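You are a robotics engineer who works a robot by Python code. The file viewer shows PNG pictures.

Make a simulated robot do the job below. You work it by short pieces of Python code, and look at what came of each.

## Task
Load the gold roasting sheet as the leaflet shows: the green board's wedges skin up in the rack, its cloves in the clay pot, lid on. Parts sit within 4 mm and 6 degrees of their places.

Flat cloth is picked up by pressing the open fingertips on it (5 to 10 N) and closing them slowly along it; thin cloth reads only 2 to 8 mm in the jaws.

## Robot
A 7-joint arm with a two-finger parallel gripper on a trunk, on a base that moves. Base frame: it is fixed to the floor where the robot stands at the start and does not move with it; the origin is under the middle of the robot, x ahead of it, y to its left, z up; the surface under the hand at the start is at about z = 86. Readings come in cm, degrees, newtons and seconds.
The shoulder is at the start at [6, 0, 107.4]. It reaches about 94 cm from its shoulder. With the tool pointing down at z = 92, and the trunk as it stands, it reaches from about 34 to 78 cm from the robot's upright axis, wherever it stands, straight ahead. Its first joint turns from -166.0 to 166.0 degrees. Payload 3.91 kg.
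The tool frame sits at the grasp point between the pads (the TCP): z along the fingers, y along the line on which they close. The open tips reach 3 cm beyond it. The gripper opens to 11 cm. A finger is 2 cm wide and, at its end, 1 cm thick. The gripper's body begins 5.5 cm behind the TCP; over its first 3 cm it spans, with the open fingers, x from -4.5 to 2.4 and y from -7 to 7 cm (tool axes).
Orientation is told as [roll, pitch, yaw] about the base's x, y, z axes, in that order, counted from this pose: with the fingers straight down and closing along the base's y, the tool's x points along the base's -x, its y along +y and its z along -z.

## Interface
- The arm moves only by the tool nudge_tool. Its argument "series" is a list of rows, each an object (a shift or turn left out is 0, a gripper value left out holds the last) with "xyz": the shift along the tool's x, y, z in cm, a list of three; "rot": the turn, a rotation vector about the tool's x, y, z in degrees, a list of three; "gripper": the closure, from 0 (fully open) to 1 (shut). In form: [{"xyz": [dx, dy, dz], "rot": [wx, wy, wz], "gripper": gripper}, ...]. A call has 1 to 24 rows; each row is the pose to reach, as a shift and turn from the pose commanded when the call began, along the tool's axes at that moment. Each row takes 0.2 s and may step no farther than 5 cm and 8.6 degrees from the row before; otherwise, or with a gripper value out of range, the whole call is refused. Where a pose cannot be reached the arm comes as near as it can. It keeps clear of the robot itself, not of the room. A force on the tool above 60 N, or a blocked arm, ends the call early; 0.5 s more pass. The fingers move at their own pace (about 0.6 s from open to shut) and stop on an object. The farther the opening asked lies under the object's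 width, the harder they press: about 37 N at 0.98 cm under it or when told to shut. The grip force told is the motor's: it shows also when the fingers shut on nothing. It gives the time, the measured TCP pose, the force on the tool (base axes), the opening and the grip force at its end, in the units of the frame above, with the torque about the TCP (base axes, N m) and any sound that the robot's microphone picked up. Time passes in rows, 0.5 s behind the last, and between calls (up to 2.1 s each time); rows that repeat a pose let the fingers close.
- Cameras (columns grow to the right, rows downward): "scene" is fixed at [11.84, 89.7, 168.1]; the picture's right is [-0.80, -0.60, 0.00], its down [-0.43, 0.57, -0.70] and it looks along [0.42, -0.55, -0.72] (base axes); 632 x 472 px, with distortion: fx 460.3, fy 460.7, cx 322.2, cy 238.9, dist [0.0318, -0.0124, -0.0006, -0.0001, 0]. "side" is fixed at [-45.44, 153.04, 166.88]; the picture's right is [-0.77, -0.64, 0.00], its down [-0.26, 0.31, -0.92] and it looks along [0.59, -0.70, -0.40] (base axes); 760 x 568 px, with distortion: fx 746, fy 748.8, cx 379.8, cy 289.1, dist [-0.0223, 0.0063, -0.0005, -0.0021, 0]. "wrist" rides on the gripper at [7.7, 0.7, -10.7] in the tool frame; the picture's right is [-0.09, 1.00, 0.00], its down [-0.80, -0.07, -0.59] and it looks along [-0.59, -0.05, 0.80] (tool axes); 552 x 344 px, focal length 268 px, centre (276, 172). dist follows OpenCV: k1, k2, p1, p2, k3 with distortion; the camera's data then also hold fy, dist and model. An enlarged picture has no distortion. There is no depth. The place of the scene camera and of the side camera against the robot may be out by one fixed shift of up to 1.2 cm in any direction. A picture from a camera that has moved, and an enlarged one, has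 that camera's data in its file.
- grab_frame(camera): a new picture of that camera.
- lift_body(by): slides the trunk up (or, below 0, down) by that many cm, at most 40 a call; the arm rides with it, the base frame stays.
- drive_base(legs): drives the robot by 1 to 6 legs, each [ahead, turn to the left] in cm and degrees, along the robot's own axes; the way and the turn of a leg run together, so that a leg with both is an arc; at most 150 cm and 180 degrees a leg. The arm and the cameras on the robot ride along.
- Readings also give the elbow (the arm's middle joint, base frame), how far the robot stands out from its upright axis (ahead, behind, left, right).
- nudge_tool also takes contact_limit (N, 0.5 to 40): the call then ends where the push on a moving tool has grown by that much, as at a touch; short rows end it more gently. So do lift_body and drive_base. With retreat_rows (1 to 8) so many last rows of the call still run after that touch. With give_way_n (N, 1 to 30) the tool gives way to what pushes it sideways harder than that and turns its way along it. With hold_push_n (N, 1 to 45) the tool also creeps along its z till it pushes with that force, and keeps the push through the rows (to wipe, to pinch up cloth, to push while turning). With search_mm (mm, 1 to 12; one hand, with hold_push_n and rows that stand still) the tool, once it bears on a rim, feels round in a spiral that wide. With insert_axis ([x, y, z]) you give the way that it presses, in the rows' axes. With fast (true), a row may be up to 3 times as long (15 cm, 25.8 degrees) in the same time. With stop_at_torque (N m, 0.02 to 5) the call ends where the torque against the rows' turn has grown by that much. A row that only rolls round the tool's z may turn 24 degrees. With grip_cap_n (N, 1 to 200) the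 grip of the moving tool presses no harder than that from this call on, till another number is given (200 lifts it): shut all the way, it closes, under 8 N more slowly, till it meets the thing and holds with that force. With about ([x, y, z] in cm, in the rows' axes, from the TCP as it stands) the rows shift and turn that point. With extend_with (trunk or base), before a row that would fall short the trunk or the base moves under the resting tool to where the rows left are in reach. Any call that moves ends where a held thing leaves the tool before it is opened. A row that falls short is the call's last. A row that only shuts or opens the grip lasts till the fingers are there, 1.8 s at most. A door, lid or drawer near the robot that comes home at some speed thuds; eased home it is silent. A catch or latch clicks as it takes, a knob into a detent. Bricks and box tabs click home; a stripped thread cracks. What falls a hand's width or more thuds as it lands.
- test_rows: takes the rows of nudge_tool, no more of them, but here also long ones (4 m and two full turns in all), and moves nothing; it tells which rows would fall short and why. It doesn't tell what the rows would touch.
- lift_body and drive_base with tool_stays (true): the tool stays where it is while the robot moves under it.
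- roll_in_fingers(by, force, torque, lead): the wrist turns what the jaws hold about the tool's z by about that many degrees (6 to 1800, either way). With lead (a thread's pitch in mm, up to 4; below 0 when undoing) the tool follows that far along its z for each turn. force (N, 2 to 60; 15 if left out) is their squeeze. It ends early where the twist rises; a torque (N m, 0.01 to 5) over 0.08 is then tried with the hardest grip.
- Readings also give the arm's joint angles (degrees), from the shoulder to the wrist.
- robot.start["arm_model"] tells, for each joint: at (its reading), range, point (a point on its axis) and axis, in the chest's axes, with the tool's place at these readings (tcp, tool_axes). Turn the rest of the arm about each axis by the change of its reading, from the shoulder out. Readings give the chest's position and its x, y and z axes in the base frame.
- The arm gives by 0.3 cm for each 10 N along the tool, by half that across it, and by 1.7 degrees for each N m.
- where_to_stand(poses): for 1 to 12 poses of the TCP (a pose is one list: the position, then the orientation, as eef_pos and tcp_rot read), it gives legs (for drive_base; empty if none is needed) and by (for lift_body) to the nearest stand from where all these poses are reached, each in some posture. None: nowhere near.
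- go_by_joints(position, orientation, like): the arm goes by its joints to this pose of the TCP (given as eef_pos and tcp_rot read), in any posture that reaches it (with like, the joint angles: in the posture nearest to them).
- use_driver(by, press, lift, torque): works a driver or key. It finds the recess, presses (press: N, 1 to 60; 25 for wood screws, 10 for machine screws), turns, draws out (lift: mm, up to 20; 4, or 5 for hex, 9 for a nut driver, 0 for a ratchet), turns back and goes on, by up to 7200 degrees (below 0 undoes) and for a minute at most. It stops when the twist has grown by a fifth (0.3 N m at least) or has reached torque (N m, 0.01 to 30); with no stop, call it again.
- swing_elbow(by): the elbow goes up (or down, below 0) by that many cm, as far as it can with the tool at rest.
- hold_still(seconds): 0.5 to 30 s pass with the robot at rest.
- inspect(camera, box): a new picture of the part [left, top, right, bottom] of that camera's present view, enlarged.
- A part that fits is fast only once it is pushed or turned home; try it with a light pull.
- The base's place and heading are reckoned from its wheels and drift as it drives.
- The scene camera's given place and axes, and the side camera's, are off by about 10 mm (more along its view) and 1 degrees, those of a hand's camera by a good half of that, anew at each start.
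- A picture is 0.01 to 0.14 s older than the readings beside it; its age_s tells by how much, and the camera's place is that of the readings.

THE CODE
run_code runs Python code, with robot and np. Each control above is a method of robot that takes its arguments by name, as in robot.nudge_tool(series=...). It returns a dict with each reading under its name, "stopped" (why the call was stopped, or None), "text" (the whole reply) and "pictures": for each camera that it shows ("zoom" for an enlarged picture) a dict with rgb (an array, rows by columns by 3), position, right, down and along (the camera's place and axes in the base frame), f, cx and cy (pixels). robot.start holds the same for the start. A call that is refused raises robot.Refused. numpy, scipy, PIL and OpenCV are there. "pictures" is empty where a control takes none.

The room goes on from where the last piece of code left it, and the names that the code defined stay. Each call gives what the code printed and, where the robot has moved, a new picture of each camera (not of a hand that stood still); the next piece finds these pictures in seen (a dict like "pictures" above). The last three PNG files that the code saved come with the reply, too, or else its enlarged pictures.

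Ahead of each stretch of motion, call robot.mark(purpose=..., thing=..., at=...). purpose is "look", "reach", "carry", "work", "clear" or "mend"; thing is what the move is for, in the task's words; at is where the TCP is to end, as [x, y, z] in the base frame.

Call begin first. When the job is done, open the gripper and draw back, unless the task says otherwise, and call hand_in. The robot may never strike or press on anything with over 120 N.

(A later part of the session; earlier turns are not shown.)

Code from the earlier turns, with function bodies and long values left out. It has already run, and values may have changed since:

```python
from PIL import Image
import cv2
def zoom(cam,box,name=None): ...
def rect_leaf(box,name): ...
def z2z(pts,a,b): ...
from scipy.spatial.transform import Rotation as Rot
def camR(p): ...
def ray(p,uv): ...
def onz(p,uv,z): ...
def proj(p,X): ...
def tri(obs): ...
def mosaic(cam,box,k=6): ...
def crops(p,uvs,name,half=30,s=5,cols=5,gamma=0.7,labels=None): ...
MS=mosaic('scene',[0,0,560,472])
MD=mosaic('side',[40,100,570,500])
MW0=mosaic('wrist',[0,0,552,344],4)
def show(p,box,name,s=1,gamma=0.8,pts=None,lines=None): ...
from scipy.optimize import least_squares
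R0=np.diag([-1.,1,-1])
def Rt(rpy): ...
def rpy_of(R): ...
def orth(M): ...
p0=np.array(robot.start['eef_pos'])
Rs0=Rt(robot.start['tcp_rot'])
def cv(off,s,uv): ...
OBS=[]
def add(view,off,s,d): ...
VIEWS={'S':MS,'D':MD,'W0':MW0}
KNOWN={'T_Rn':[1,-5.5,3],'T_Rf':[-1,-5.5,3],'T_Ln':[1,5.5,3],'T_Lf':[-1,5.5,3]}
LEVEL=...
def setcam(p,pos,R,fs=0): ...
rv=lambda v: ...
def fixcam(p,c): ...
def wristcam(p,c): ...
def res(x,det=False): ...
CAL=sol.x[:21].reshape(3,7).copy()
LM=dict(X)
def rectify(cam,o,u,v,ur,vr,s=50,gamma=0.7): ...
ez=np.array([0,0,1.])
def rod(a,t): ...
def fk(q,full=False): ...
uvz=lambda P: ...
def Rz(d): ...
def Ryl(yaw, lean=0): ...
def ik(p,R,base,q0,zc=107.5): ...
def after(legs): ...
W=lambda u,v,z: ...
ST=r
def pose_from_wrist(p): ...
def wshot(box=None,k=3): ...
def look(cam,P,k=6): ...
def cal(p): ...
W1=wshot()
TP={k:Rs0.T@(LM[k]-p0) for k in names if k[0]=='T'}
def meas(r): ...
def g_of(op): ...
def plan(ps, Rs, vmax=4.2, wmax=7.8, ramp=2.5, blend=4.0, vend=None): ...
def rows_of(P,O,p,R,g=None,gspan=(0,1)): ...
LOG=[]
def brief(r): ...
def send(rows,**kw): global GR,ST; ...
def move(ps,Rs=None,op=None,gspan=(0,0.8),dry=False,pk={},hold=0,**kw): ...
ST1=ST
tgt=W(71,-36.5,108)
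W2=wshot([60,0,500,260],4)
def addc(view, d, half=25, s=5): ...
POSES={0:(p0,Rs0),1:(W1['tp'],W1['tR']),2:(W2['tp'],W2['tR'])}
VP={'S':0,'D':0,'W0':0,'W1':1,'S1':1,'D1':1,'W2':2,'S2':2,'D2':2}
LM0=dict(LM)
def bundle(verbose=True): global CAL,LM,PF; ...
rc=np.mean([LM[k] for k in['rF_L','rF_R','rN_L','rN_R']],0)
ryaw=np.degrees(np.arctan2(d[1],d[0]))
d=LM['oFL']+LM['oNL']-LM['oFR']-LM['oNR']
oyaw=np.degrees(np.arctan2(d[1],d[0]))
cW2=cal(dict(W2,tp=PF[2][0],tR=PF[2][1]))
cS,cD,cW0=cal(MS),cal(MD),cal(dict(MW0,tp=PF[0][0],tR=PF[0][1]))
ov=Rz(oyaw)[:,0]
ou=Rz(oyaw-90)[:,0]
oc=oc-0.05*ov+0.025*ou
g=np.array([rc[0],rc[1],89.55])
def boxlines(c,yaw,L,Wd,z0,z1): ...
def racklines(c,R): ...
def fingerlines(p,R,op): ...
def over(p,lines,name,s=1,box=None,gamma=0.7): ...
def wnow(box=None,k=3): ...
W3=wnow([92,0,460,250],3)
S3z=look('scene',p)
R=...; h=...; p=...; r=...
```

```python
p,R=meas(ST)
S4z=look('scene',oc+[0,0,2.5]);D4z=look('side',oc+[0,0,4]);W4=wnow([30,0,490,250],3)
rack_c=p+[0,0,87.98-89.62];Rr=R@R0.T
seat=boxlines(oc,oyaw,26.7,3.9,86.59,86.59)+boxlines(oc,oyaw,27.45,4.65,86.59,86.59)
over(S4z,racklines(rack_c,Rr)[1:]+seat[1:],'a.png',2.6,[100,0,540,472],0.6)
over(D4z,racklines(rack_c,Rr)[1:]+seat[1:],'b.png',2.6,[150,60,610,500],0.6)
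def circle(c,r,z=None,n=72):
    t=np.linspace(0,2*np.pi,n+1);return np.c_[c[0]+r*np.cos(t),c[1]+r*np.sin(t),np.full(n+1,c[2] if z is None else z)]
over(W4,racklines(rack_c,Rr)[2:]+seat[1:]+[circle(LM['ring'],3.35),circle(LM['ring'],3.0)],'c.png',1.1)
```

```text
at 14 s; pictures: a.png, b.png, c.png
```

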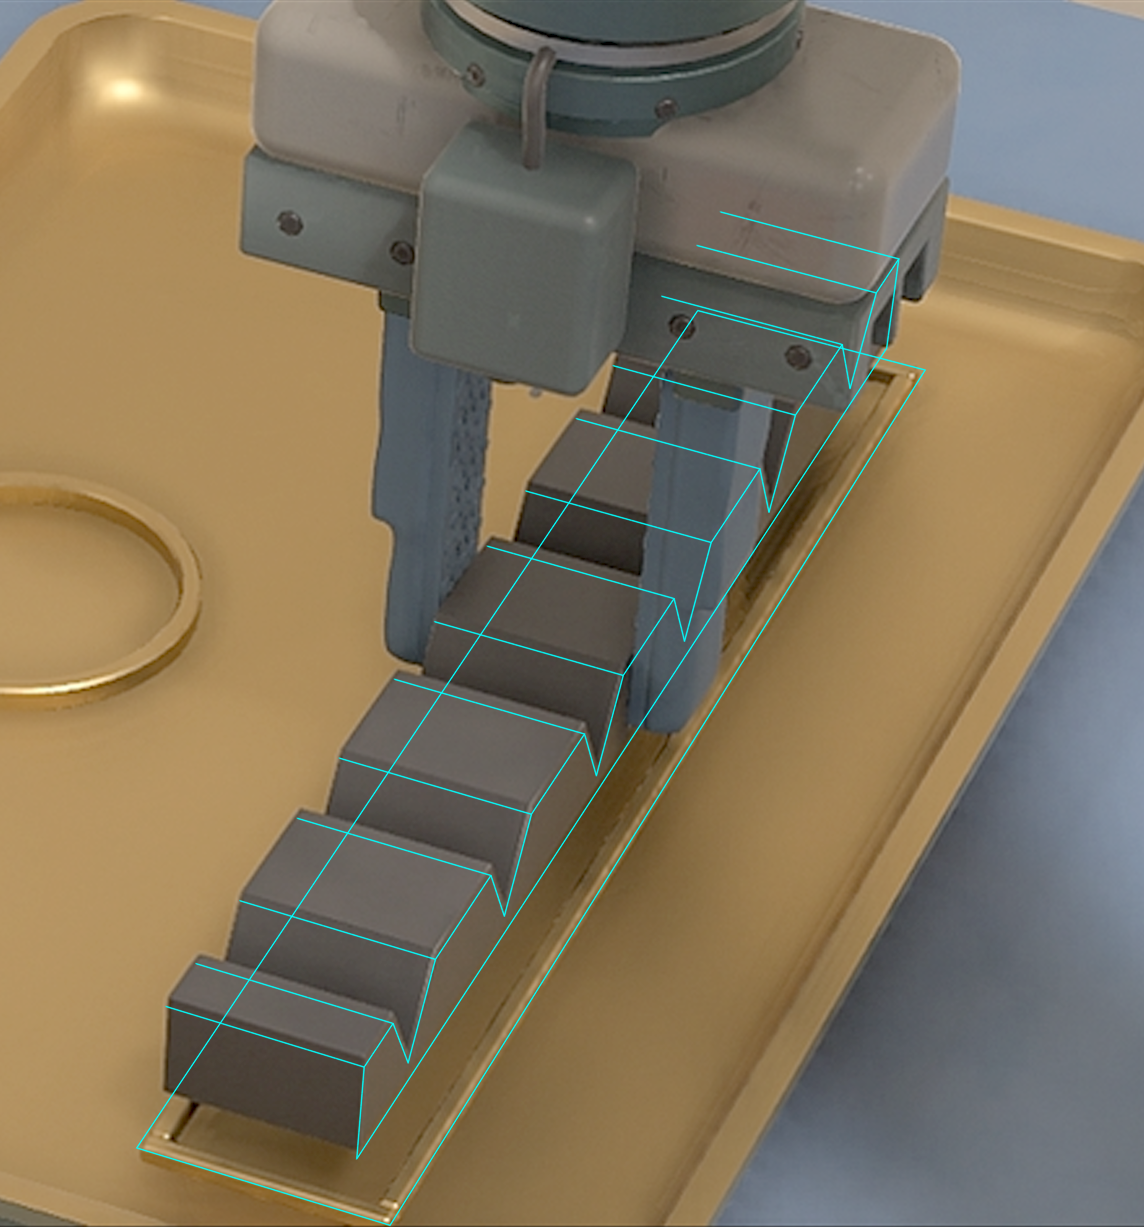

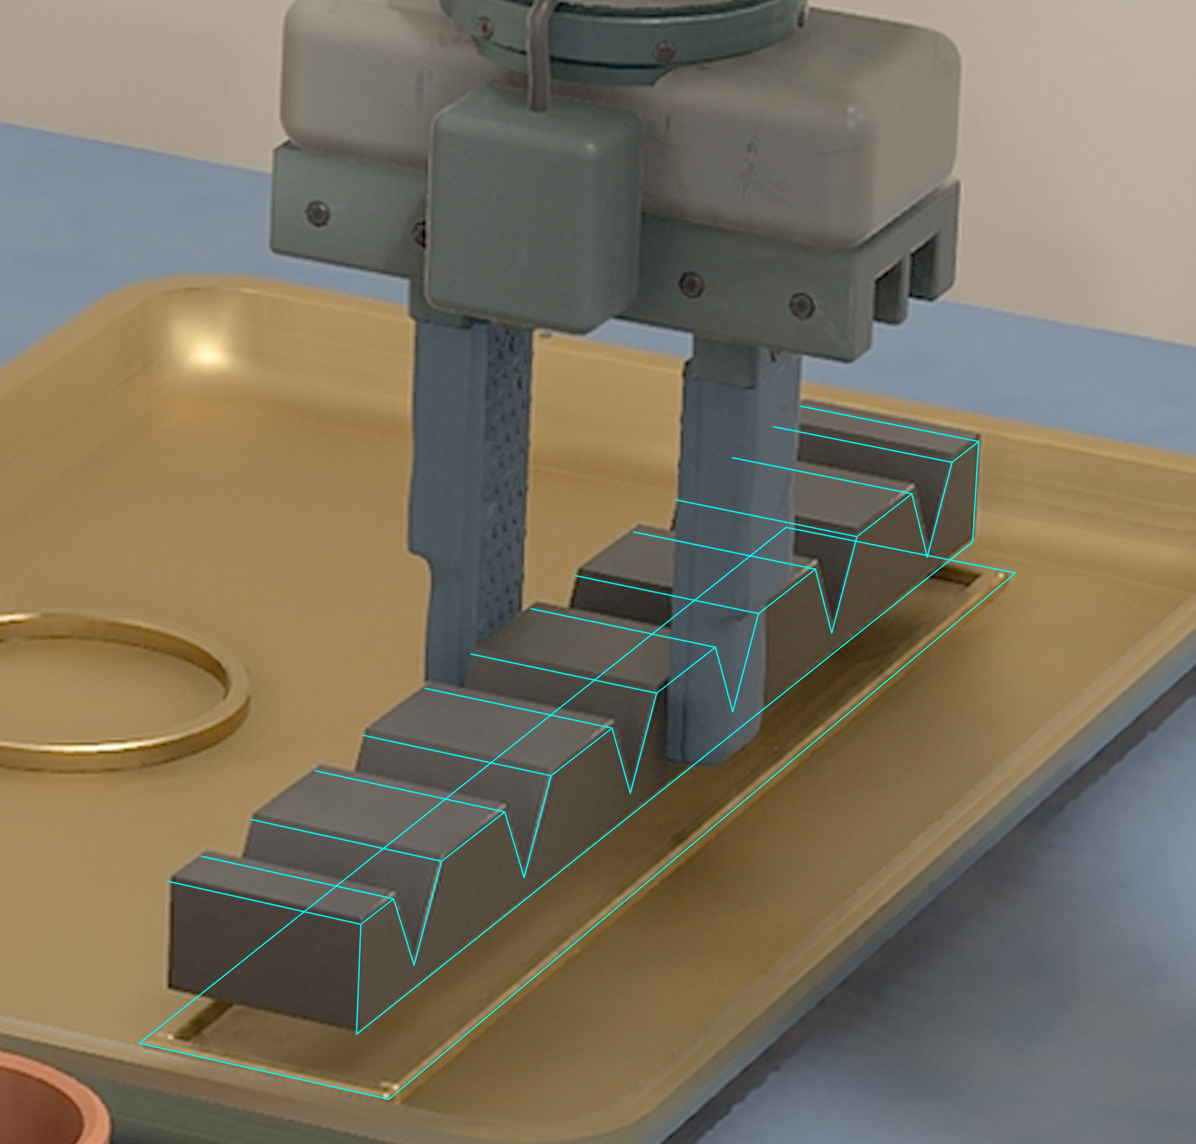

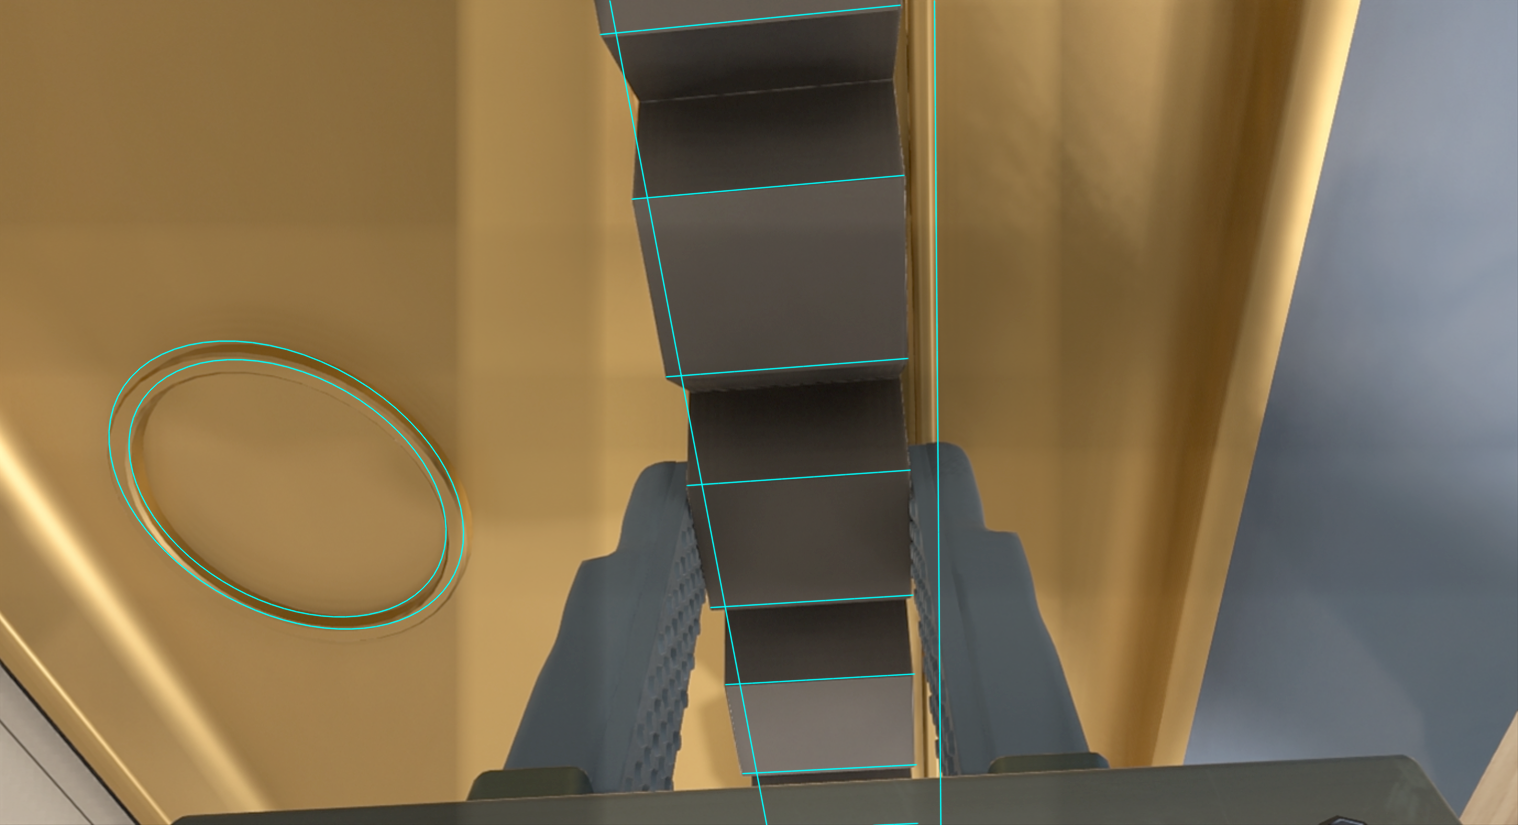

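```python
from scipy.ndimage import map_coordinates,gaussian_filter
def samp(lines,step=0.25,trim=0.12):
    P=[];T=[]
    for l in lines:
        for a,b in zip(l,l[1:]):
            L=np.linalg.norm(b-a);n=max(1,int(L/step))
            for t in (np.linspace(trim,1-trim,n) if n>1 else [.5]): P.append(a+(b-a)*t);T.append((b-a)/L)
    return np.array(P),np.array(T)
def findedges(img,uv,nrm,N):
    s=np.arange(-N-1,N+1.01,0.5);q=uv[:,None]+s[None,:,None]*nrm[:,None]
    pr=np.stack([map_coordinates(img[...,c],[q[...,1],q[...,0]],order=1,mode='nearest') for c in range(img.shape[2])],-1)
    g=np.linalg.norm(pr[:,2:]-pr[:,:-2],axis=-1);s=s[1:-1]
    gw=g*np.exp(-0.5*(s/(N*0.9))**2);i=np.clip(gw.argmax(1),1,len(s)-2);k=np.arange(len(i))
    a,b,c=g[k,i-1],g[k,i],g[k,i+1];off=np.clip(0.5*(a-c)/np.minimum(a-2*b+c,-1e-6),-1,1)
    return s[i]+off*0.5,b
def edgefit(views,fn,x0,sig,Ns=(8,5,3,2),thr=2.0):
    # fn(x)-> per view (cam, points, tangents)
    imgs=[gaussian_filter(255*(v['rgb']/255.)**0.7,(0.8,0.8,0)) for v in views];x=np.array(x0,float)
    for N in Ns:
        tg=[]
        for im,(c,P,T) in zip(imgs,fn(x)):
            uv=proj(c,P);t=proj(c,P+0.01*T)-uv;t/=np.linalg.norm(t,axis=1)[:,None];n=np.c_[-t[:,1],t[:,0]]
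            d,g=findedges(im,uv,n,N*c.get('ns',1));ok=(g>thr)&(uv[:,0]>3)&(uv[:,1]>3)&(uv[:,0]<im.shape[1]-4)&(uv[:,1]<im.shape[0]-4)
            tg.append((uv+d[:,None]*n,n,ok))
        def rs(x): return np.concatenate([((proj(c,P)-q)*n).sum(1)[ok] for (c,P,T),(q,n,ok) in zip(fn(x),tg)]+[(x-x0)/sig])
        s=least_squares(rs,x,loss='cauchy',f_scale=max(0.7,N/4));x=s.x
    print('fit',x,'n',[int(t[2].sum()) for t in tg],'med',round(float(np.median(abs(s.fun))),2))
    return x
L0=racklines(np.zeros(3),np.eye(3))
ends=[np.array([[13.2,-1.8,0],[13.2,-1.8,-2],[13.2,1.8,-2]])]
PP,TT=samp(L0[1:]+ends+[np.array([[x0,-1.8,0],[x0+2.5,-1.8,0]]) for x0 in(3.14,7.54)])
mS=PP[:,0]>2.5;mD=(PP[:,0]>2)|((PP[:,0]<-4)&(PP[:,1]>0.5))
def fn(x):
    R_=rv(x[3:])@Rr;return [(cal(v),PP[m]@R_.T+rack_c+x[:3],TT[m]@R_.T) for v,m in((S4z,mS),(D4z,mD))]
x=edgefit([S4z,D4z],fn,np.zeros(6),np.array([.3,.3,.3,.5,.5,.5]),Ns=(5,3,2))
rk=rack_c+x[:3];Rk=rv(x[3:])@Rr
print('rack rel seat u,v',(rk-oc)@ou,(rk-oc)@ov,'top z',rk[2],Rot.from_matrix(Rk).as_euler('xyz',degrees=True),oyaw)
# ring seen from wrist and fixed views
def ringfit(views,c0,r0=(3.0,3.38),zs=0.01,Ns=(6,3,2)):
    Pc,Tc=samp([circle([0,0,0],1)],step=1)
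    def fn(x): return [(cal(v),np.vstack([Pc*x[3],Pc*x[4]])+x[:3],np.vstack([Tc,Tc])) for v in views]
    return edgefit(views,fn,np.r_[c0,r0],np.array([1,1,zs,.02,.02]),Ns=Ns,thr=1.0)
ims=[rectify(c,np.r_[LM['ring'][:2],86.6],-ov,ou,(-4,4),(-4,4),60,0.8) for c in(cS,cW2,cal(W4))]
for im in ims:
    for rr in(2.95,3.35): cv2.circle(im,(240,240),int(rr*60),(0,255,255),1)
Image.fromarray(np.hstack(ims)).save('a.png')
ims=[rectify(c,LM['pot'],-ov,ou,(-4,4),(-4,4),60,0.8) for c in(cS,cD,cW0)]
for im in ims:
    for rr in(2.45,2.8): cv2.circle(im,(240,240),int(rr*60),(0,255,255),1)
Image.fromarray(np.hstack(ims)).save('b.png')
```

```text
fit [ 0.11 -0.24  0.03 -0.17 -0.09 -0.06] n [231, 347] med 0.32
rack rel seat u,v 0.2624656396726364 -0.16696778501382734 top z 89.39730904241883 [ -0.15  -0.11 102.24] 102.70201509571167
at 14 s; pictures: a.png, b.png
```

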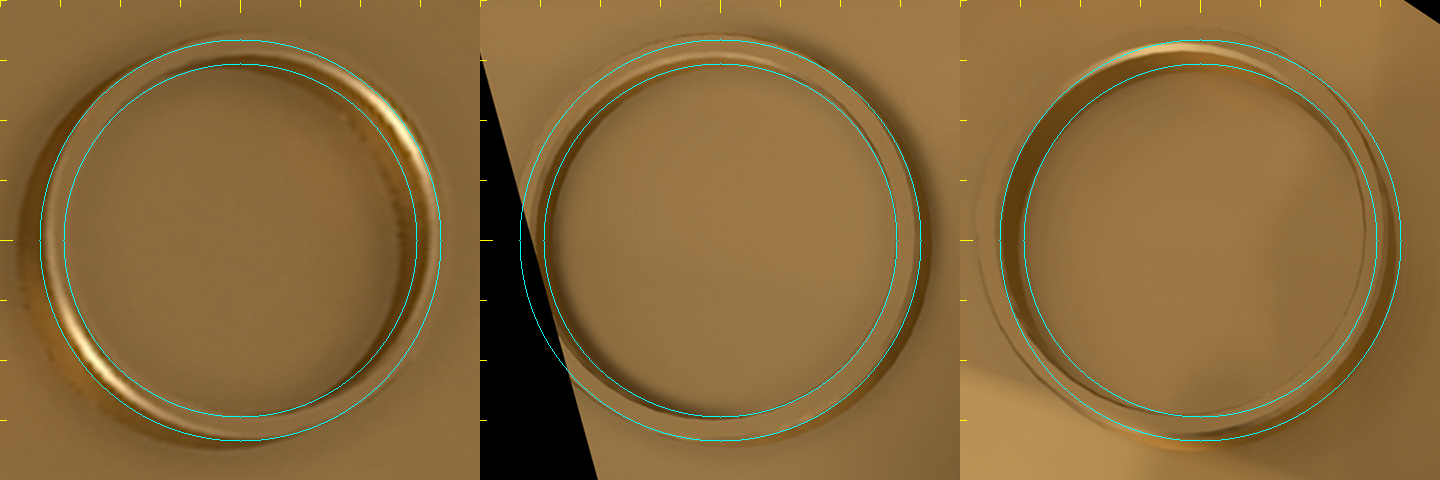

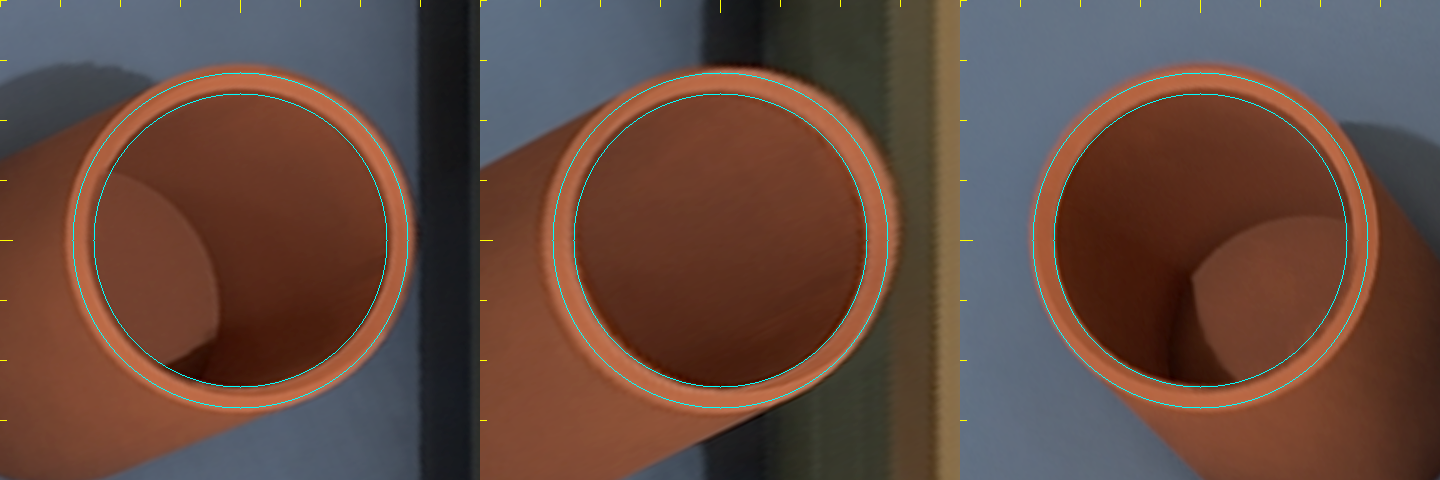

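```python
p,R=meas(ST);P4=(p.copy(),R.copy())
d=-0.25*ou+0.18*ov;Rn=Rz(102.75)@Rk.T@R
r=move([p+d+[0,0,-0.45],p+d+[0,0,-1.28]],{1:Rn,2:Rn},pk=dict(vmax=0.35,ramp=1.5,blend=0.2),contact_limit=8)
p,R=meas(ST)
S5z=look('scene',oc+[0,0,2.5]);D5z=look('side',oc+[0,0,4])
def fitrack(views,c0,R0_,masks):
    def fn(x):
        R_=rv(x[3:])@R0_;return [(cal(v),PP[m]@R_.T+c0+x[:3],TT[m]@R_.T) for v,m in zip(views,masks)]
    x=edgefit(views,fn,np.zeros(6),np.array([.3,.3,.3,.5,.5,.5]),Ns=(6,3,2))
    rk=c0+x[:3];Rk=rv(x[3:])@R0_
    print('rack rel seat u,v',(rk-oc)@ou,(rk-oc)@ov,'top z',rk[2],Rot.from_matrix(Rk).as_euler('xyz',degrees=True));return rk,Rk
rk,Rk=fitrack([S5z,D5z],p+[0.11,-0.24,-1.61],R@R0.T,(mS,mD))
show(S5z,[100,200,440,472],'a.png',3,0.6)
```

```text
t 15.4 stop None p [65.48 -0.79 89.99] rpy [  0.3  -0.1 102.9] F [1.1, -1.0, -1.6] T [0.3, 0.02, 0.0] open 3.56 37.0 q [67.1, 32.5, 9.1, 114.2, -9.0, 34.2, -116.1] chest z 107.37
["joints allow a turn about the tool's z of: [350.0, -100.0]"]
 err [ 0.04 -0.07  0.26] [-0.14  0.22  0.09]
fit [-0.04  0.03  0.   -0.2  -0.02 -0.11] n [231, 347] med 0.38
rack rel seat u,v 0.006117432634535764 -0.032923173528857944 top z 88.38019700442652 [  0.32   0.1  102.79]
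at 15 s; pictures: scene, wrist, side, a.png
```

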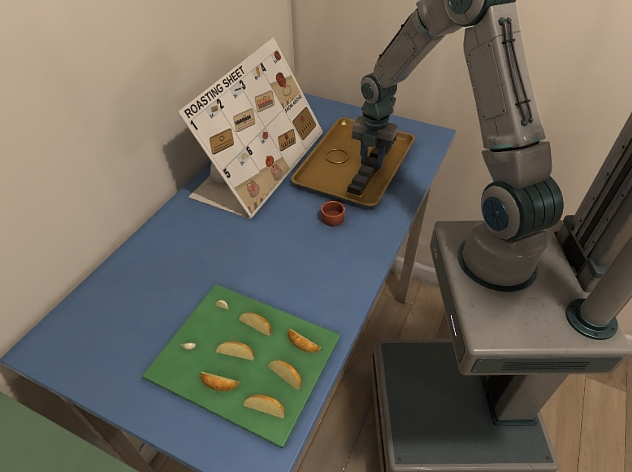

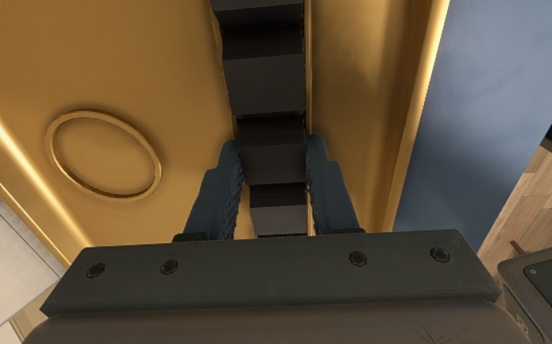

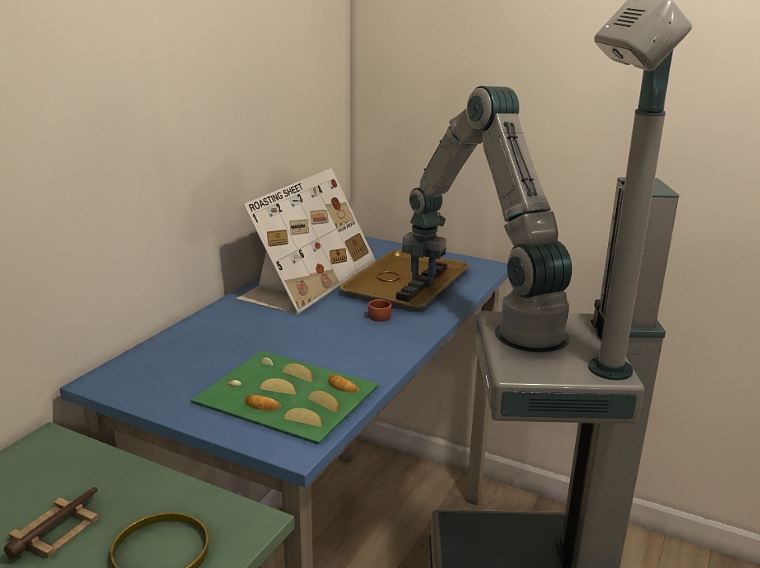

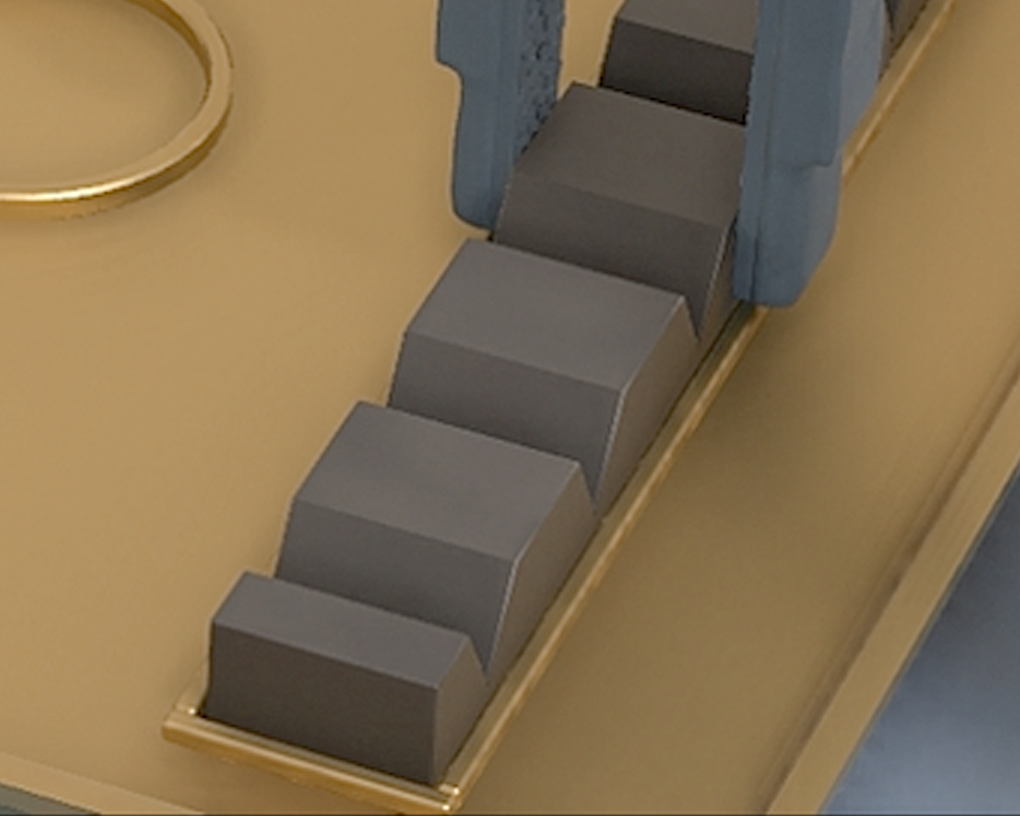

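```python
add('S4',(100,0),2.6,dict(T_b1=(290,223),T_b2=(402,252),T_b3=(682,326),T_b4=(798,357)))
add('D4',(150,60),2.6,dict(T_b1=(317,213),T_b3=(691,285),T_b4=(802,306)))
add('S3',(0,0),2,dict(T_s1=(817,199),T_s2=(781,234),T_s3=(692,320),T_s4=(654,357)))
for i in(1,2,3,4): LM['T_b%d'%i]=LM['T_s%d'%i]*[-1,1,1]
for k in('T_b1','T_b3','T_b4'):
    o=[(cal({'S4':S4z,'D4':D4z}[v]),uv) for kk,v,uv in OBS if kk==k];print(k,tri(o)[0]-(P4[0]+P4[1]@LM[k]))
# wedge model: x along edge, z = middle of the skin
WL=7.48;WR=2.64
def wrad(x,R_=WR): return R_*np.sqrt(np.clip(1-(x/(WL/2/0.97))**2,0,1))
def wedgelines(c,R):
    xs=WL/2*np.sin(np.linspace(-np.pi/2,np.pi/2,33));o=[np.array([[-WL/2,0,0],[WL/2,0,0]])]
    for s in(-1,1):
        rr=wrad(xs);o.append(np.vstack([[-WL/2,0,0],np.c_[xs,s*rr*.5,rr*.866],[WL/2,0,0]]))
    t=np.radians(np.linspace(-30,30,5))
    for s in(-1,1): o.append(np.c_[np.full(5,s*WL/2),wrad(WL/2)*np.sin(t),wrad(WL/2)*np.cos(t)])
    return [l@R.T+c for l in o]
def wedgeR(yaw,side): return Rz(yaw)@rv([60*side,0,0])  # side=+1: skin toward -y
xs_=WL/2*np.sin(np.linspace(-np.pi/2,np.pi/2,41));ts_=np.radians(np.linspace(-30,30,13))
WPTS=np.array([[x,wrad(x)*np.sin(t),wrad(x)*np.cos(t)] for x in xs_ for t in ts_]+[[-WL/2,0,0],[WL/2,0,0]])
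from scipy.spatial import ConvexHull
def silh(cam,pts,c,R,step=0.15):
    h=ConvexHull(proj(cam,pts@R.T+c)).vertices;return samp([pts[np.r_[h,h[0]]]],step,0.25)
cW1=cal(dict(W1,tp=PF[1][0],tR=PF[1][1]))
BZ=86.62
WED={}
for w in 'ACDF':
    d=LM[w+'1']-LM[w+'0'];WED[w]=[(LM[w+'1']+LM[w+'0'])/2,np.degrees(np.arctan2(d[1],d[0])),1]
for w,uv in(('B',(1180,155)),('E',(1253,394))):
    e=onz(cW1,np.array(uv)/.9,BZ);d=e-LM[w+'0'];print(w,np.linalg.norm(d));WED[w]=[(e+LM[w+'0'])/2,np.degrees(np.arctan2(d[1],d[0])),-1]
def fitconvex(pts,cams_,c,R,sig,masks=None,Ns=(8,4,2),thr=2.0):
    c0,R0_=c.copy(),R.copy();x=np.zeros(6)
    import io,contextlib
    for it in range(2):
        ss=[]
        for i,cm in enumerate(cams_):
            P,T=silh(cm,pts,c,R)
            if masks and masks[i] is not None:
                m=masks[i](P,P@R.T+c);P,T=P[m],T[m]
            ss.append((P,T))
        def fn(x):
            R_=rv(x[3:])@R;return [(cm,P@R_.T+c+x[:3],T@R_.T) for cm,(P,T) in zip(cams_,ss)]
        with contextlib.redirect_stdout(io.StringIO()) as f: x=edgefit(cams_,fn,np.zeros(6),np.array(sig),Ns=Ns if it==0 else Ns[-2:],thr=thr)
        c=c+x[:3];R=rv(x[3:])@R
    print(' d',c-c0,np.degrees(Rot.from_matrix(R@R0_.T).as_rotvec()),f.getvalue().split(']',1)[1].strip())
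    return c,R
def sub(cam,P,h=260):
    u,v=proj(cam,P)[0].astype(int);l,t=max(0,u-h),max(0,v-h)
    return dict(cam,rgb=cam['rgb'][t:v+h,l:u+h],cx=cam['cx']-l,cy=cam['cy']-t)
for w,(c,yaw,side) in WED.items():
    c2,R2=fitconvex(WPTS,[sub(k,c) for k in(cS,cD,cW1)],c,wedgeR(yaw,side),[.3,.3,.1,.01,.01,3])
    WED[w]=[c2,np.degrees(np.arctan2(R2[1,0],R2[0,0])),side];print(w,WED[w])
show(cS,[1050,1780,2000,2560],'a.png',1.5,lines=[proj(cS,l) for c,yaw,side in WED.values() for l in wedgelines(c,wedgeR(yaw,side))])
```

```text
T_b1 [ 0.1  -0.11 -0.02]
T_b3 [ 0.14 -0.19 -0.03]
T_b4 [ 0.14 -0.19 -0.03]
B 7.4625935045082645
E 7.545287151797881
 d [ 0.02  0.02 -0.  ] [-0.   -0.    0.03] n [109, 109, 100] med 0.46
A [array([54.64, 58.03, 86.63]), np.float64(6.523878380723363), 1]
 d [ 0.03  0.02 -0.01] [-0.   -0.    0.05] n [109, 109, 100] med 0.46
C [array([53.11, 64.87, 86.62]), np.float64(24.52130379368178), 1]
 d [0.01 0.03 0.  ] [-0.  -0.   0.3] n [109, 109, 100] med 0.63
D [array([42.85, 62.58, 86.64]), np.float64(-1.1082129295792194), 1]
 d [ 0.03  0.01 -0.02] [ 0.   -0.    0.11] n [109, 109, 71] med 0.44
F [array([41.35, 69.41, 86.61]), np.float64(20.826286645570097), 1]
 d [ 0.02 -0.07  0.02] [ 0.   -0.   -0.74] n [109, 90, 109] med 0.55
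B [array([44.9 , 53.39, 86.65]), np.float64(3.669315346463698), -1]
 d [ 0.05 -0.09  0.02] [ 0.   -0.   -0.78] n [109, 96, 109] med 0.69
E [array([52.13, 69.37, 86.64]), np.float64(22.88101079374024), -1]
at 15 s; pictures: a.png
```

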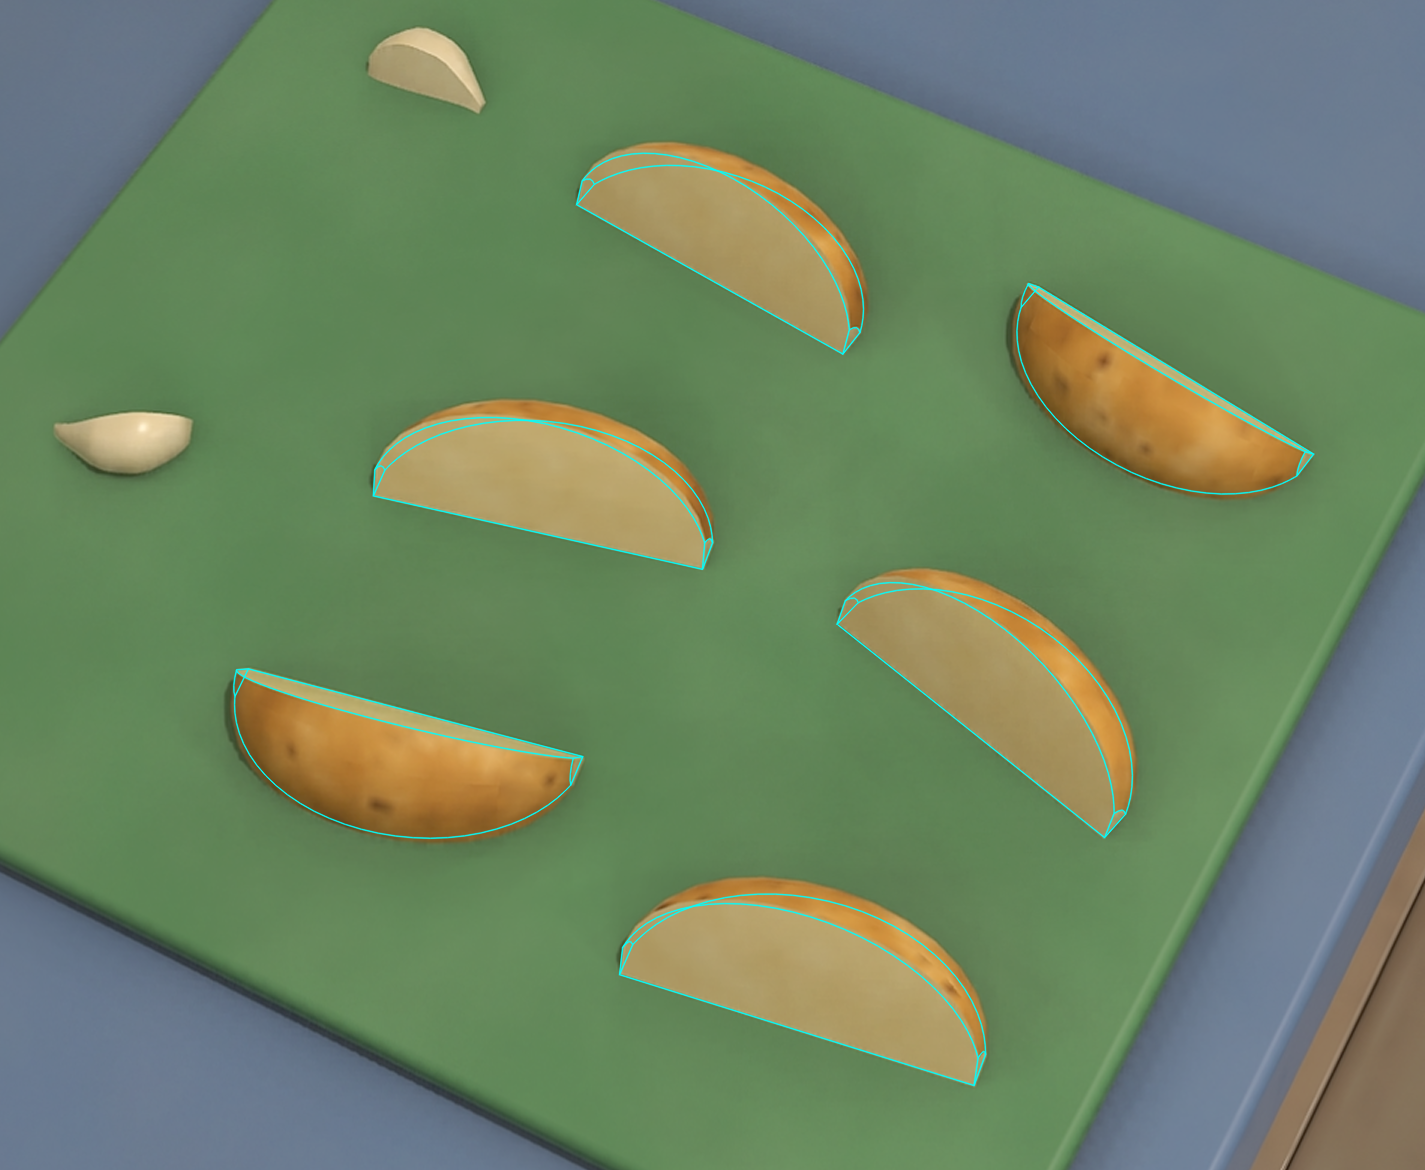

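```python
WR=2.68
def wrad(x): return WR*np.sqrt(np.clip(1-(x/(WL/2/0.97))**2,0,1))
WPTS=np.array([[x,wrad(x)*np.sin(t),wrad(x)*np.cos(t)] for x in xs_ for t in ts_]+[[-WL/2,0,0],[WL/2,0,0]])
for w,(c,yaw,side) in WED.items():
    c2,R2=fitconvex(WPTS,[sub(k,c) for k in(cS,cD,cW1)],c,wedgeR(yaw,side),[.3,.3,.1,.01,.01,3],Ns=(3,2))
    WED[w]=[c2,np.degrees(np.arctan2(R2[1,0],R2[0,0])),side]
def grasp_pose(c,yaw,side,al=28,h=0.05,nn=0.6):
    R=Ryl(yaw+90,al*side);n=Rz(yaw)@[0,-side,0];a=np.radians(al)
    wv=np.cos(a)*n-np.sin(a)*ez
    return c+nn*n+h*ez-wv-3*R[:,2],R
def slot(i): return np.r_[rk[:2],86.3+0.45]+ov*(i-2.5)*4.4
def place_pose(i,inh):
    Rw=Rz(oyaw-90);R=Rw@inh[1].T;return slot(i)-R@inh[0],R
ORDER='ADCFBE'
base=np.array(ST['robot x, y, heading'])
for zc in(107.4,97,92):
    print('trunk',zc);q=np.array(ST['joint angles']);p,R=meas(ST);q,_=ik(p,R,base,q,zc);tot=0
    for i,w in enumerate(ORDER):
        c,yaw,side=WED[w];gp,gR=grasp_pose(c,yaw,side);inh=(gR.T@(c-gp),gR.T@wedgeR(yaw,side));pp,pR=place_pose(i,inh)
        for nm,tp,tR in((w,gp,gR),(i,pp,pR)):
            P,O=plan([p,p+6*ez,tp+6*ez,tp],{0:R,0.7:R,2.3:tR,3:tR});me=0;ms=0
            for a,b in zip(P,O):
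                q2,e=ik(a,b,base,q,zc);ms=max(ms,abs(q2-q).max());tot+=abs(q2-q).sum();q=q2;me=max(me,e)
            print(' ',nm,len(P),q.round(0),round(me,2),round(ms));p,R=tp,tR
    print(tot)
```

```text
d [-0. -0.  0.] [-0.   -0.    0.02] n [109, 109, 100] med 0.4
 d [ 0. -0.  0.] [-0.   -0.   -0.02] n [109, 109, 100] med 0.43
 d [ 0. -0.  0.] [-0.   -0.   -0.03] n [109, 109, 100] med 0.47
 d [-0.01  0.    0.01] [-0.   -0.    0.02] n [109, 109, 71] med 0.39
 d [ 0.  0. -0.] [-0. -0.  0.] n [109, 90, 109] med 0.46
 d [-0.   -0.   -0.01] [-0.   -0.   -0.01] n [109, 96, 109] med 0.54
trunk 107.4
  A 19 [ 19.  39.  30. 115.  17.  14. -71.] 0.01 5
  0 21 [ 38.  39. -25. 116. -49.  17. -74.] 0.01 7
  D 23 [ -1.  34.  25. 124.  14.   1. -44.] 0.01 7
  1 22 [ 32.  37. -25. 121. -53.  18. -65.] 0.01 8
  C 22 [ 12.  46.  31. 100.   9.  27. -76.] 0.01 8
  2 21 [ 28.  35. -23. 124. -56.  20. -57.] 0.01 9
  F 23 [ -1.  42.  30. 108.   8.  16. -58.] 0.01 8
  3 22 [ 23.  33. -21. 127. -57.  23. -51.] 0.01 8
  B 18 [-21.  43.   8.  99. -20.  66. -14.] 0.01 6
  4 18 [  73.   41.   10.  106.   22.   56. -145.] 0.01 16
  E 21 [-29.  64.   2.  54. -21.  84. -38.] 0.01 13
  5 20 [  72.   39.   13.  112.   23.   52. -143.] 0.01 13
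4103.757177796159
trunk 97
  A 19 [ 23.  28.  35. 112.  14.  28. -63.] 0.01 6
  0 21 [ 56.  24.  -2. 114. -50.  34. -81.] 0.01 8
  D 23 [  7.  22.  35. 121.   1.  16. -29.] 0.0 8
  1 22 [ 55.  21.   3. 118. -54.  37. -74.] 0.0 8
  C 22 [ 18.  38.  39.  98.   4.  38. -66.] 0.01 8
  2 21 [ 52.  19.   6. 122. -54.  40. -68.] 0.01 9
  F 23 [  6.  33.  40. 105.  -1.  28. -47.] 0.01 8
  3 22 [ 49.  18.   9. 124. -54.  43. -62.] 0.01 8
  B 18 [ -2.  37.  35.  97. -29.  82.  -7.] 0.01 6
  4 18 [  76.   30.   13.  104.   20.   68. -139.] 0.01 14
  E 21 [-20.  59.  24.  50. -37.  98. -34.] 0.01 14
  5 20 [  76.   27.   18.  110.   20.   64. -135.] 0.01 14
4234.992586772352
trunk 92
  A 19 [ 26.  23.  38. 109.  13.  35. -60.] 0.01 6
  0 21 [ 61.  19.   4. 112. -46.  41. -88.] 0.01 7
  D 23 [ 15.  17.  43. 118.   0.  24. -26.] 0.0 8
  1 22 [ 62.  17.  10. 116. -49.  44. -81.] 0.0 8
  C 22 [ 20.  34.  43.  95.   3.  44. -64.] 0.01 8
  2 21 [ 59.  14.  13. 119. -49.  46. -75.] 0.01 8
  F 23 [ 10.  30.  45. 103.  -2.  35. -43.] 0.01 8
  3 22 [ 57.  13.  18. 122. -49.  49. -70.] 0.01 8
  B 18 [  3.  35.  43.  94. -30.  90.  -6.] 0.01 6
  4 18 [  78.   26.   15.  102.   19.   74. -136.] 0.01 13
  E 21 [-18.  58.  31.  46. -42. 105. -35.] 0.01 15
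  5 20 [  79.   23.   21.  107.   20.   70. -132.] 0.01 15
4330.618169832764
at 15 s; pictures: none, as the robot has not moved
```

```python
p,R=meas(ST)
robot.mark(purpose="clear",thing="rack",at=p.tolist())
r=send([{'gripper':g_of(5.2)}])
OFF_B=np.zeros(3)  # true minus read, at the board
def reach_wedge(w,up=6):
    c,yaw,side=WED[w];gp,gR=grasp_pose(c,yaw,side);gp=gp-OFF_B;p,R=meas(ST)
    robot.mark(purpose="reach",thing="wedge",at=gp.tolist())
    return move([p+up*ez,gp+6.5*ez,gp+1.8*ez],{0.7:None,2.3:gR,3:gR},op=8.8,gspan=(0.2,0.7),pk=dict(blend=3.5))
r=reach_wedge('A')
```

```text
t 16.0 stop None p [65.55 -0.9  89.93] rpy [  0.2  -0.2 102.9] F [0.1, -0.2, 0.0] T [0.03, 0.02, 0.02] open 5.16 0.0 q [67.2, 32.7, 9.1, 114.2, -8.9, 34.0, -116.1] chest z 107.37
['mean force: [0.12, -0.48, -1.23]', "joints allow a turn about the tool's z of: [350.0, -100.0]"]
t 20.2 stop None p [54.37 57.02 91.19] rpy [ -0.3 -27.4  96.9] F [0.2, 0.2, -0.3] T [0.01, 0.0, 0.03] open 8.68 0.0 q [18.5, 37.2, 30.0, 114.5, 15.8, 16.0, -69.0] chest z 107.36
["joints allow a turn about the tool's z of: [290.0, -180.0]"]
 err [-0.4   0.11 -0.41] [-0.56 -0.33  0.22]
at 20 s; pictures: scene, wrist, side
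```

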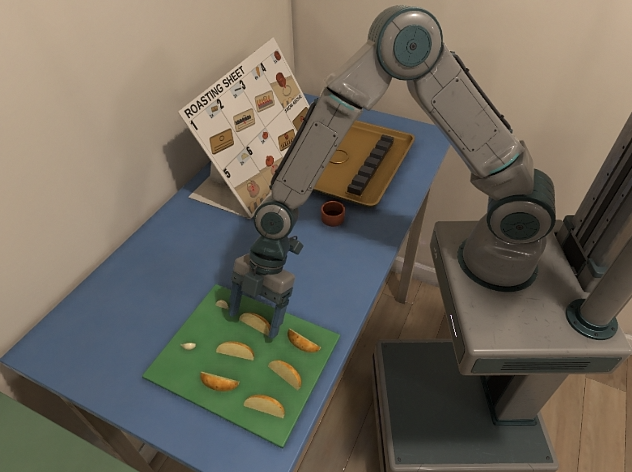

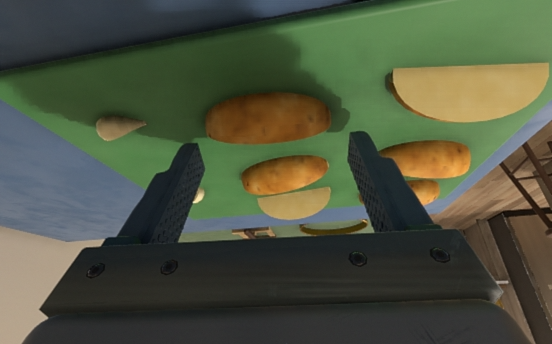

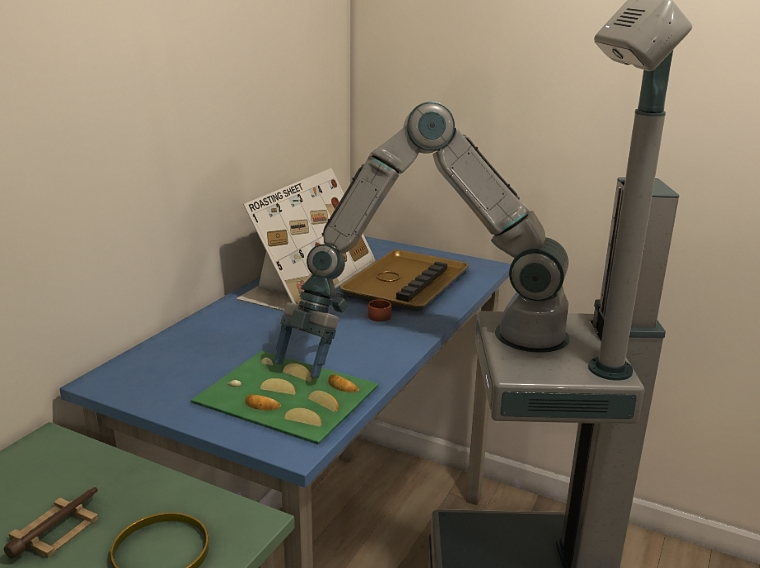

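```python
def H(p,R):
    M=np.eye(4);M[:3,:3]=R;M[:3,3]=p;return M
inv=np.linalg.inv
gpA,gRA=grasp_pose(*WED['A'])
chain=[(meas(ST1),(tgt,Ryl(7)),LOG[0],0),(meas(LOG[0]),(g,Ryl(ryaw)),LOG[1],0),(meas(LOG[2]),(h,Ryl(oyaw)),LOG[3],-.15),(meas(LOG[3]),(P4[0]-0.25*ou+0.18*ov-1.28*ez,Rn),LOG[5],0),(meas(LOG[5]),(gpA+1.8*ez,gRA),LOG[6],0)]
Ts=[np.eye(4)];Ms=[H(*meas(ST1))]
for m,t_,r_,dz in chain:
    Ts.append(Ts[-1]@inv(H(*m))@H(*t_));a,b=meas(r_);Ms.append(H(a-dz*ez,b))
def dpose(A,B): return np.r_[A[:3,3]-B[:3,3],np.degrees(Rot.from_matrix(A[:3,:3]@B[:3,:3].T).as_rotvec())]
def fitchain(pr=False):
    f=lambda x:np.array([dpose(M,H(Ms[0][:3,3]+x[:3],rv(x[3:])@Ms[0][:3,:3])@T) for T,M in zip(Ts,Ms)])
    s=least_squares(lambda x:(f(x)/[.1,.1,.1,.15,.15,.15]).ravel(),np.zeros(6),loss='soft_l1')
    if pr: print(f(s.x))
    return H(Ms[0][:3,3]+s.x[:3],rv(s.x[3:])@Ms[0][:3,:3])@Ts[-1]
CMD=fitchain(True)
def gripmask(cam_tool,uv,op,mar=6):
    ok=np.ones(len(uv),bool)
    hulls=[[[x,s*(op/2+y),z] for x in(-1,1) for y,z in((0,3),(1,3),(1.6,0.9),(0,-5),(2,-5))] for s in(1,-1)]
    hulls.append([[x,y,z] for x in(0,2.4) for y in(-7.3,7.3) for z in(-5.3,-10)])
    for hp in hulls:
        hh=cv2.convexHull(proj(cam_tool,hp).astype('f4'))
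        ok&=np.array([cv2.pointPolygonTest(hh,(float(u),float(v)),True)<-mar for u,v in uv])
    return ok
def toolcam(V): return cal(dict(V,tp=np.zeros(3),tR=np.eye(3)))
def screws(V,p,R,rad=14):
    c=cal(V);out=[];g=gaussian_filter(V['rgb'][...,1].astype(float),0.7)
    side='b' if (R.T@(c['position']-p))[0]<0 else 's'
    ks=['T_%s%d'%(side,i) for i in(1,4)]
    sc=0;uvs=[proj(c,p+R@LM[k])[0] for k in ks];rr=0.27*c['f']/np.linalg.norm(c['position']-p)
    lg=np.log(g+3);resp=gaussian_filter(lg,rr*1.1)-gaussian_filter(lg,rr*0.55)
    d=np.arange(-rad,rad+.1,.25);DU,DV=np.meshgrid(d,d)
    maps=[map_coordinates(resp,[v+DV,u+DU],order=3,mode='nearest') for u,v in uvs]
    j=np.minimum(*maps).argmax();du,dv=DU.ravel()[j],DV.ravel()[j]
    for k,uv,m in zip(ks,uvs,maps):
        m=np.where((DU-du)**2+(DV-dv)**2<6,m,-9);j=m.argmax();out.append((k,uv+[DU.ravel()[j],DV.ravel()[j]]))
    return out
LEFT=list('ABCDEF')
def fithand_board(Wv,fixed,p,R,op):
    c0=cal(dict(Wv,tp=p,tR=R));tc=toolcam(Wv);Ps=[];Ts_=[]
    for w in LEFT:
        c,yaw,side=WED[w];Rw=wedgeR(yaw,side)
        if ((WPTS@Rw.T+c-c0['position'])@c0['along']).min()<2: continue
        P,T=silh(c0,WPTS,c,Rw,0.2);P=P@Rw.T+c;T=T@Rw.T;uv=proj(c0,P);ok=gripmask(tc,uv,op,14)
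        for w2 in LEFT:
            c2,y2,s2=WED[w2]
            if w2!=w and np.linalg.norm(c2-c0['position'])<np.linalg.norm(c-c0['position']) and (c2-c0['position'])@c0['along']>5:
                hh=cv2.convexHull(proj(c0,WPTS@wedgeR(y2,s2).T+c2).astype('f4'));ok&=np.array([cv2.pointPolygonTest(hh,(float(u),float(v)),True)<-8 for u,v in uv])
        Ps.append(P[ok]);Ts_.append(T[ok])
    P=np.vstack(Ps);T=np.vstack(Ts_)
    x=edgefit([Wv],lambda x:[(cal(dict(Wv,tp=p+x[:3],tR=rv(x[3:])@R)),P,T)],np.zeros(6),np.array([.3,.3,.3,.03,.03,.03]),Ns=(14,8,4,3),thr=1.0)
    return p+x[:3],rv(x[3:])@R
def fitscrews(fixed,p,R):
    ob=[(cal(V),k,uv) for V in fixed for k,uv in screws(V,p,R)]
    s=least_squares(lambda x:np.r_[np.concatenate([proj(c,p+x[:3]+rv(x[3:])@R@LM[k])[0]-uv for c,k,uv in ob])/0.5,x/[.3,.3,.3,.15,.15,.15]],np.zeros(6))
    print('screws',s.x,'res',round(abs(s.fun[:-6]).max()*.5,2));return s.x
def pair(views,lines,name,cen,half=170,s=2,gamma=0.65):
    ims=[]
    for V in views:
        u,v=proj(cal(V),cen)[0];over(V,lines,'tmp.png',s,[int(u)-half,int(v)-int(half*.8),int(u)+half,int(v)+int(half*.8)],gamma);ims.append(np.array(Image.open('tmp.png')))
    import os;os.remove('tmp.png');Image.fromarray(np.hstack(ims)).save(name)
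p,R=meas(ST);W6=wnow([0,20,552,245],3);S6=look('scene',p+ez);D6=look('side',p+ez)
pt,Rt_=fithand_board(W6,None,p,R,ST['opening']);fitscrews([S6,D6],p,R)
over(dict(W6,tp=pt,tR=Rt_),[l for w in LEFT for l in wedgelines(WED[w][0],wedgeR(*WED[w][1:]))],'a.png',0.95,gamma=0.6)
pair([S6,D6],fingerlines(pt,Rt_,ST['opening']),'b.png',pt+ez,190)
```

```text
[[ 0.04  0.01 -0.03  0.02  0.07 -0.02]
 [ 0.06 -0.13 -0.04 -0.18  0.04 -0.02]
 [-0.13  0.03  0.07  0.03 -0.03  0.18]
 [-0.    0.08 -0.01  0.34 -0.07 -0.22]
 [ 0.11 -0.09  0.04  0.32  0.08 -0.13]
 [-0.15  0.04 -0.03 -0.24 -0.25  0.09]]
fit [ 0.16  0.1  -0.19  0.41  0.38  0.5 ] n [446] med 0.69
screws [ 0.13 -0.03 -0.05 -0.01  0.13  0.05] res 0.39
at 20 s; pictures: a.png, b.png
```

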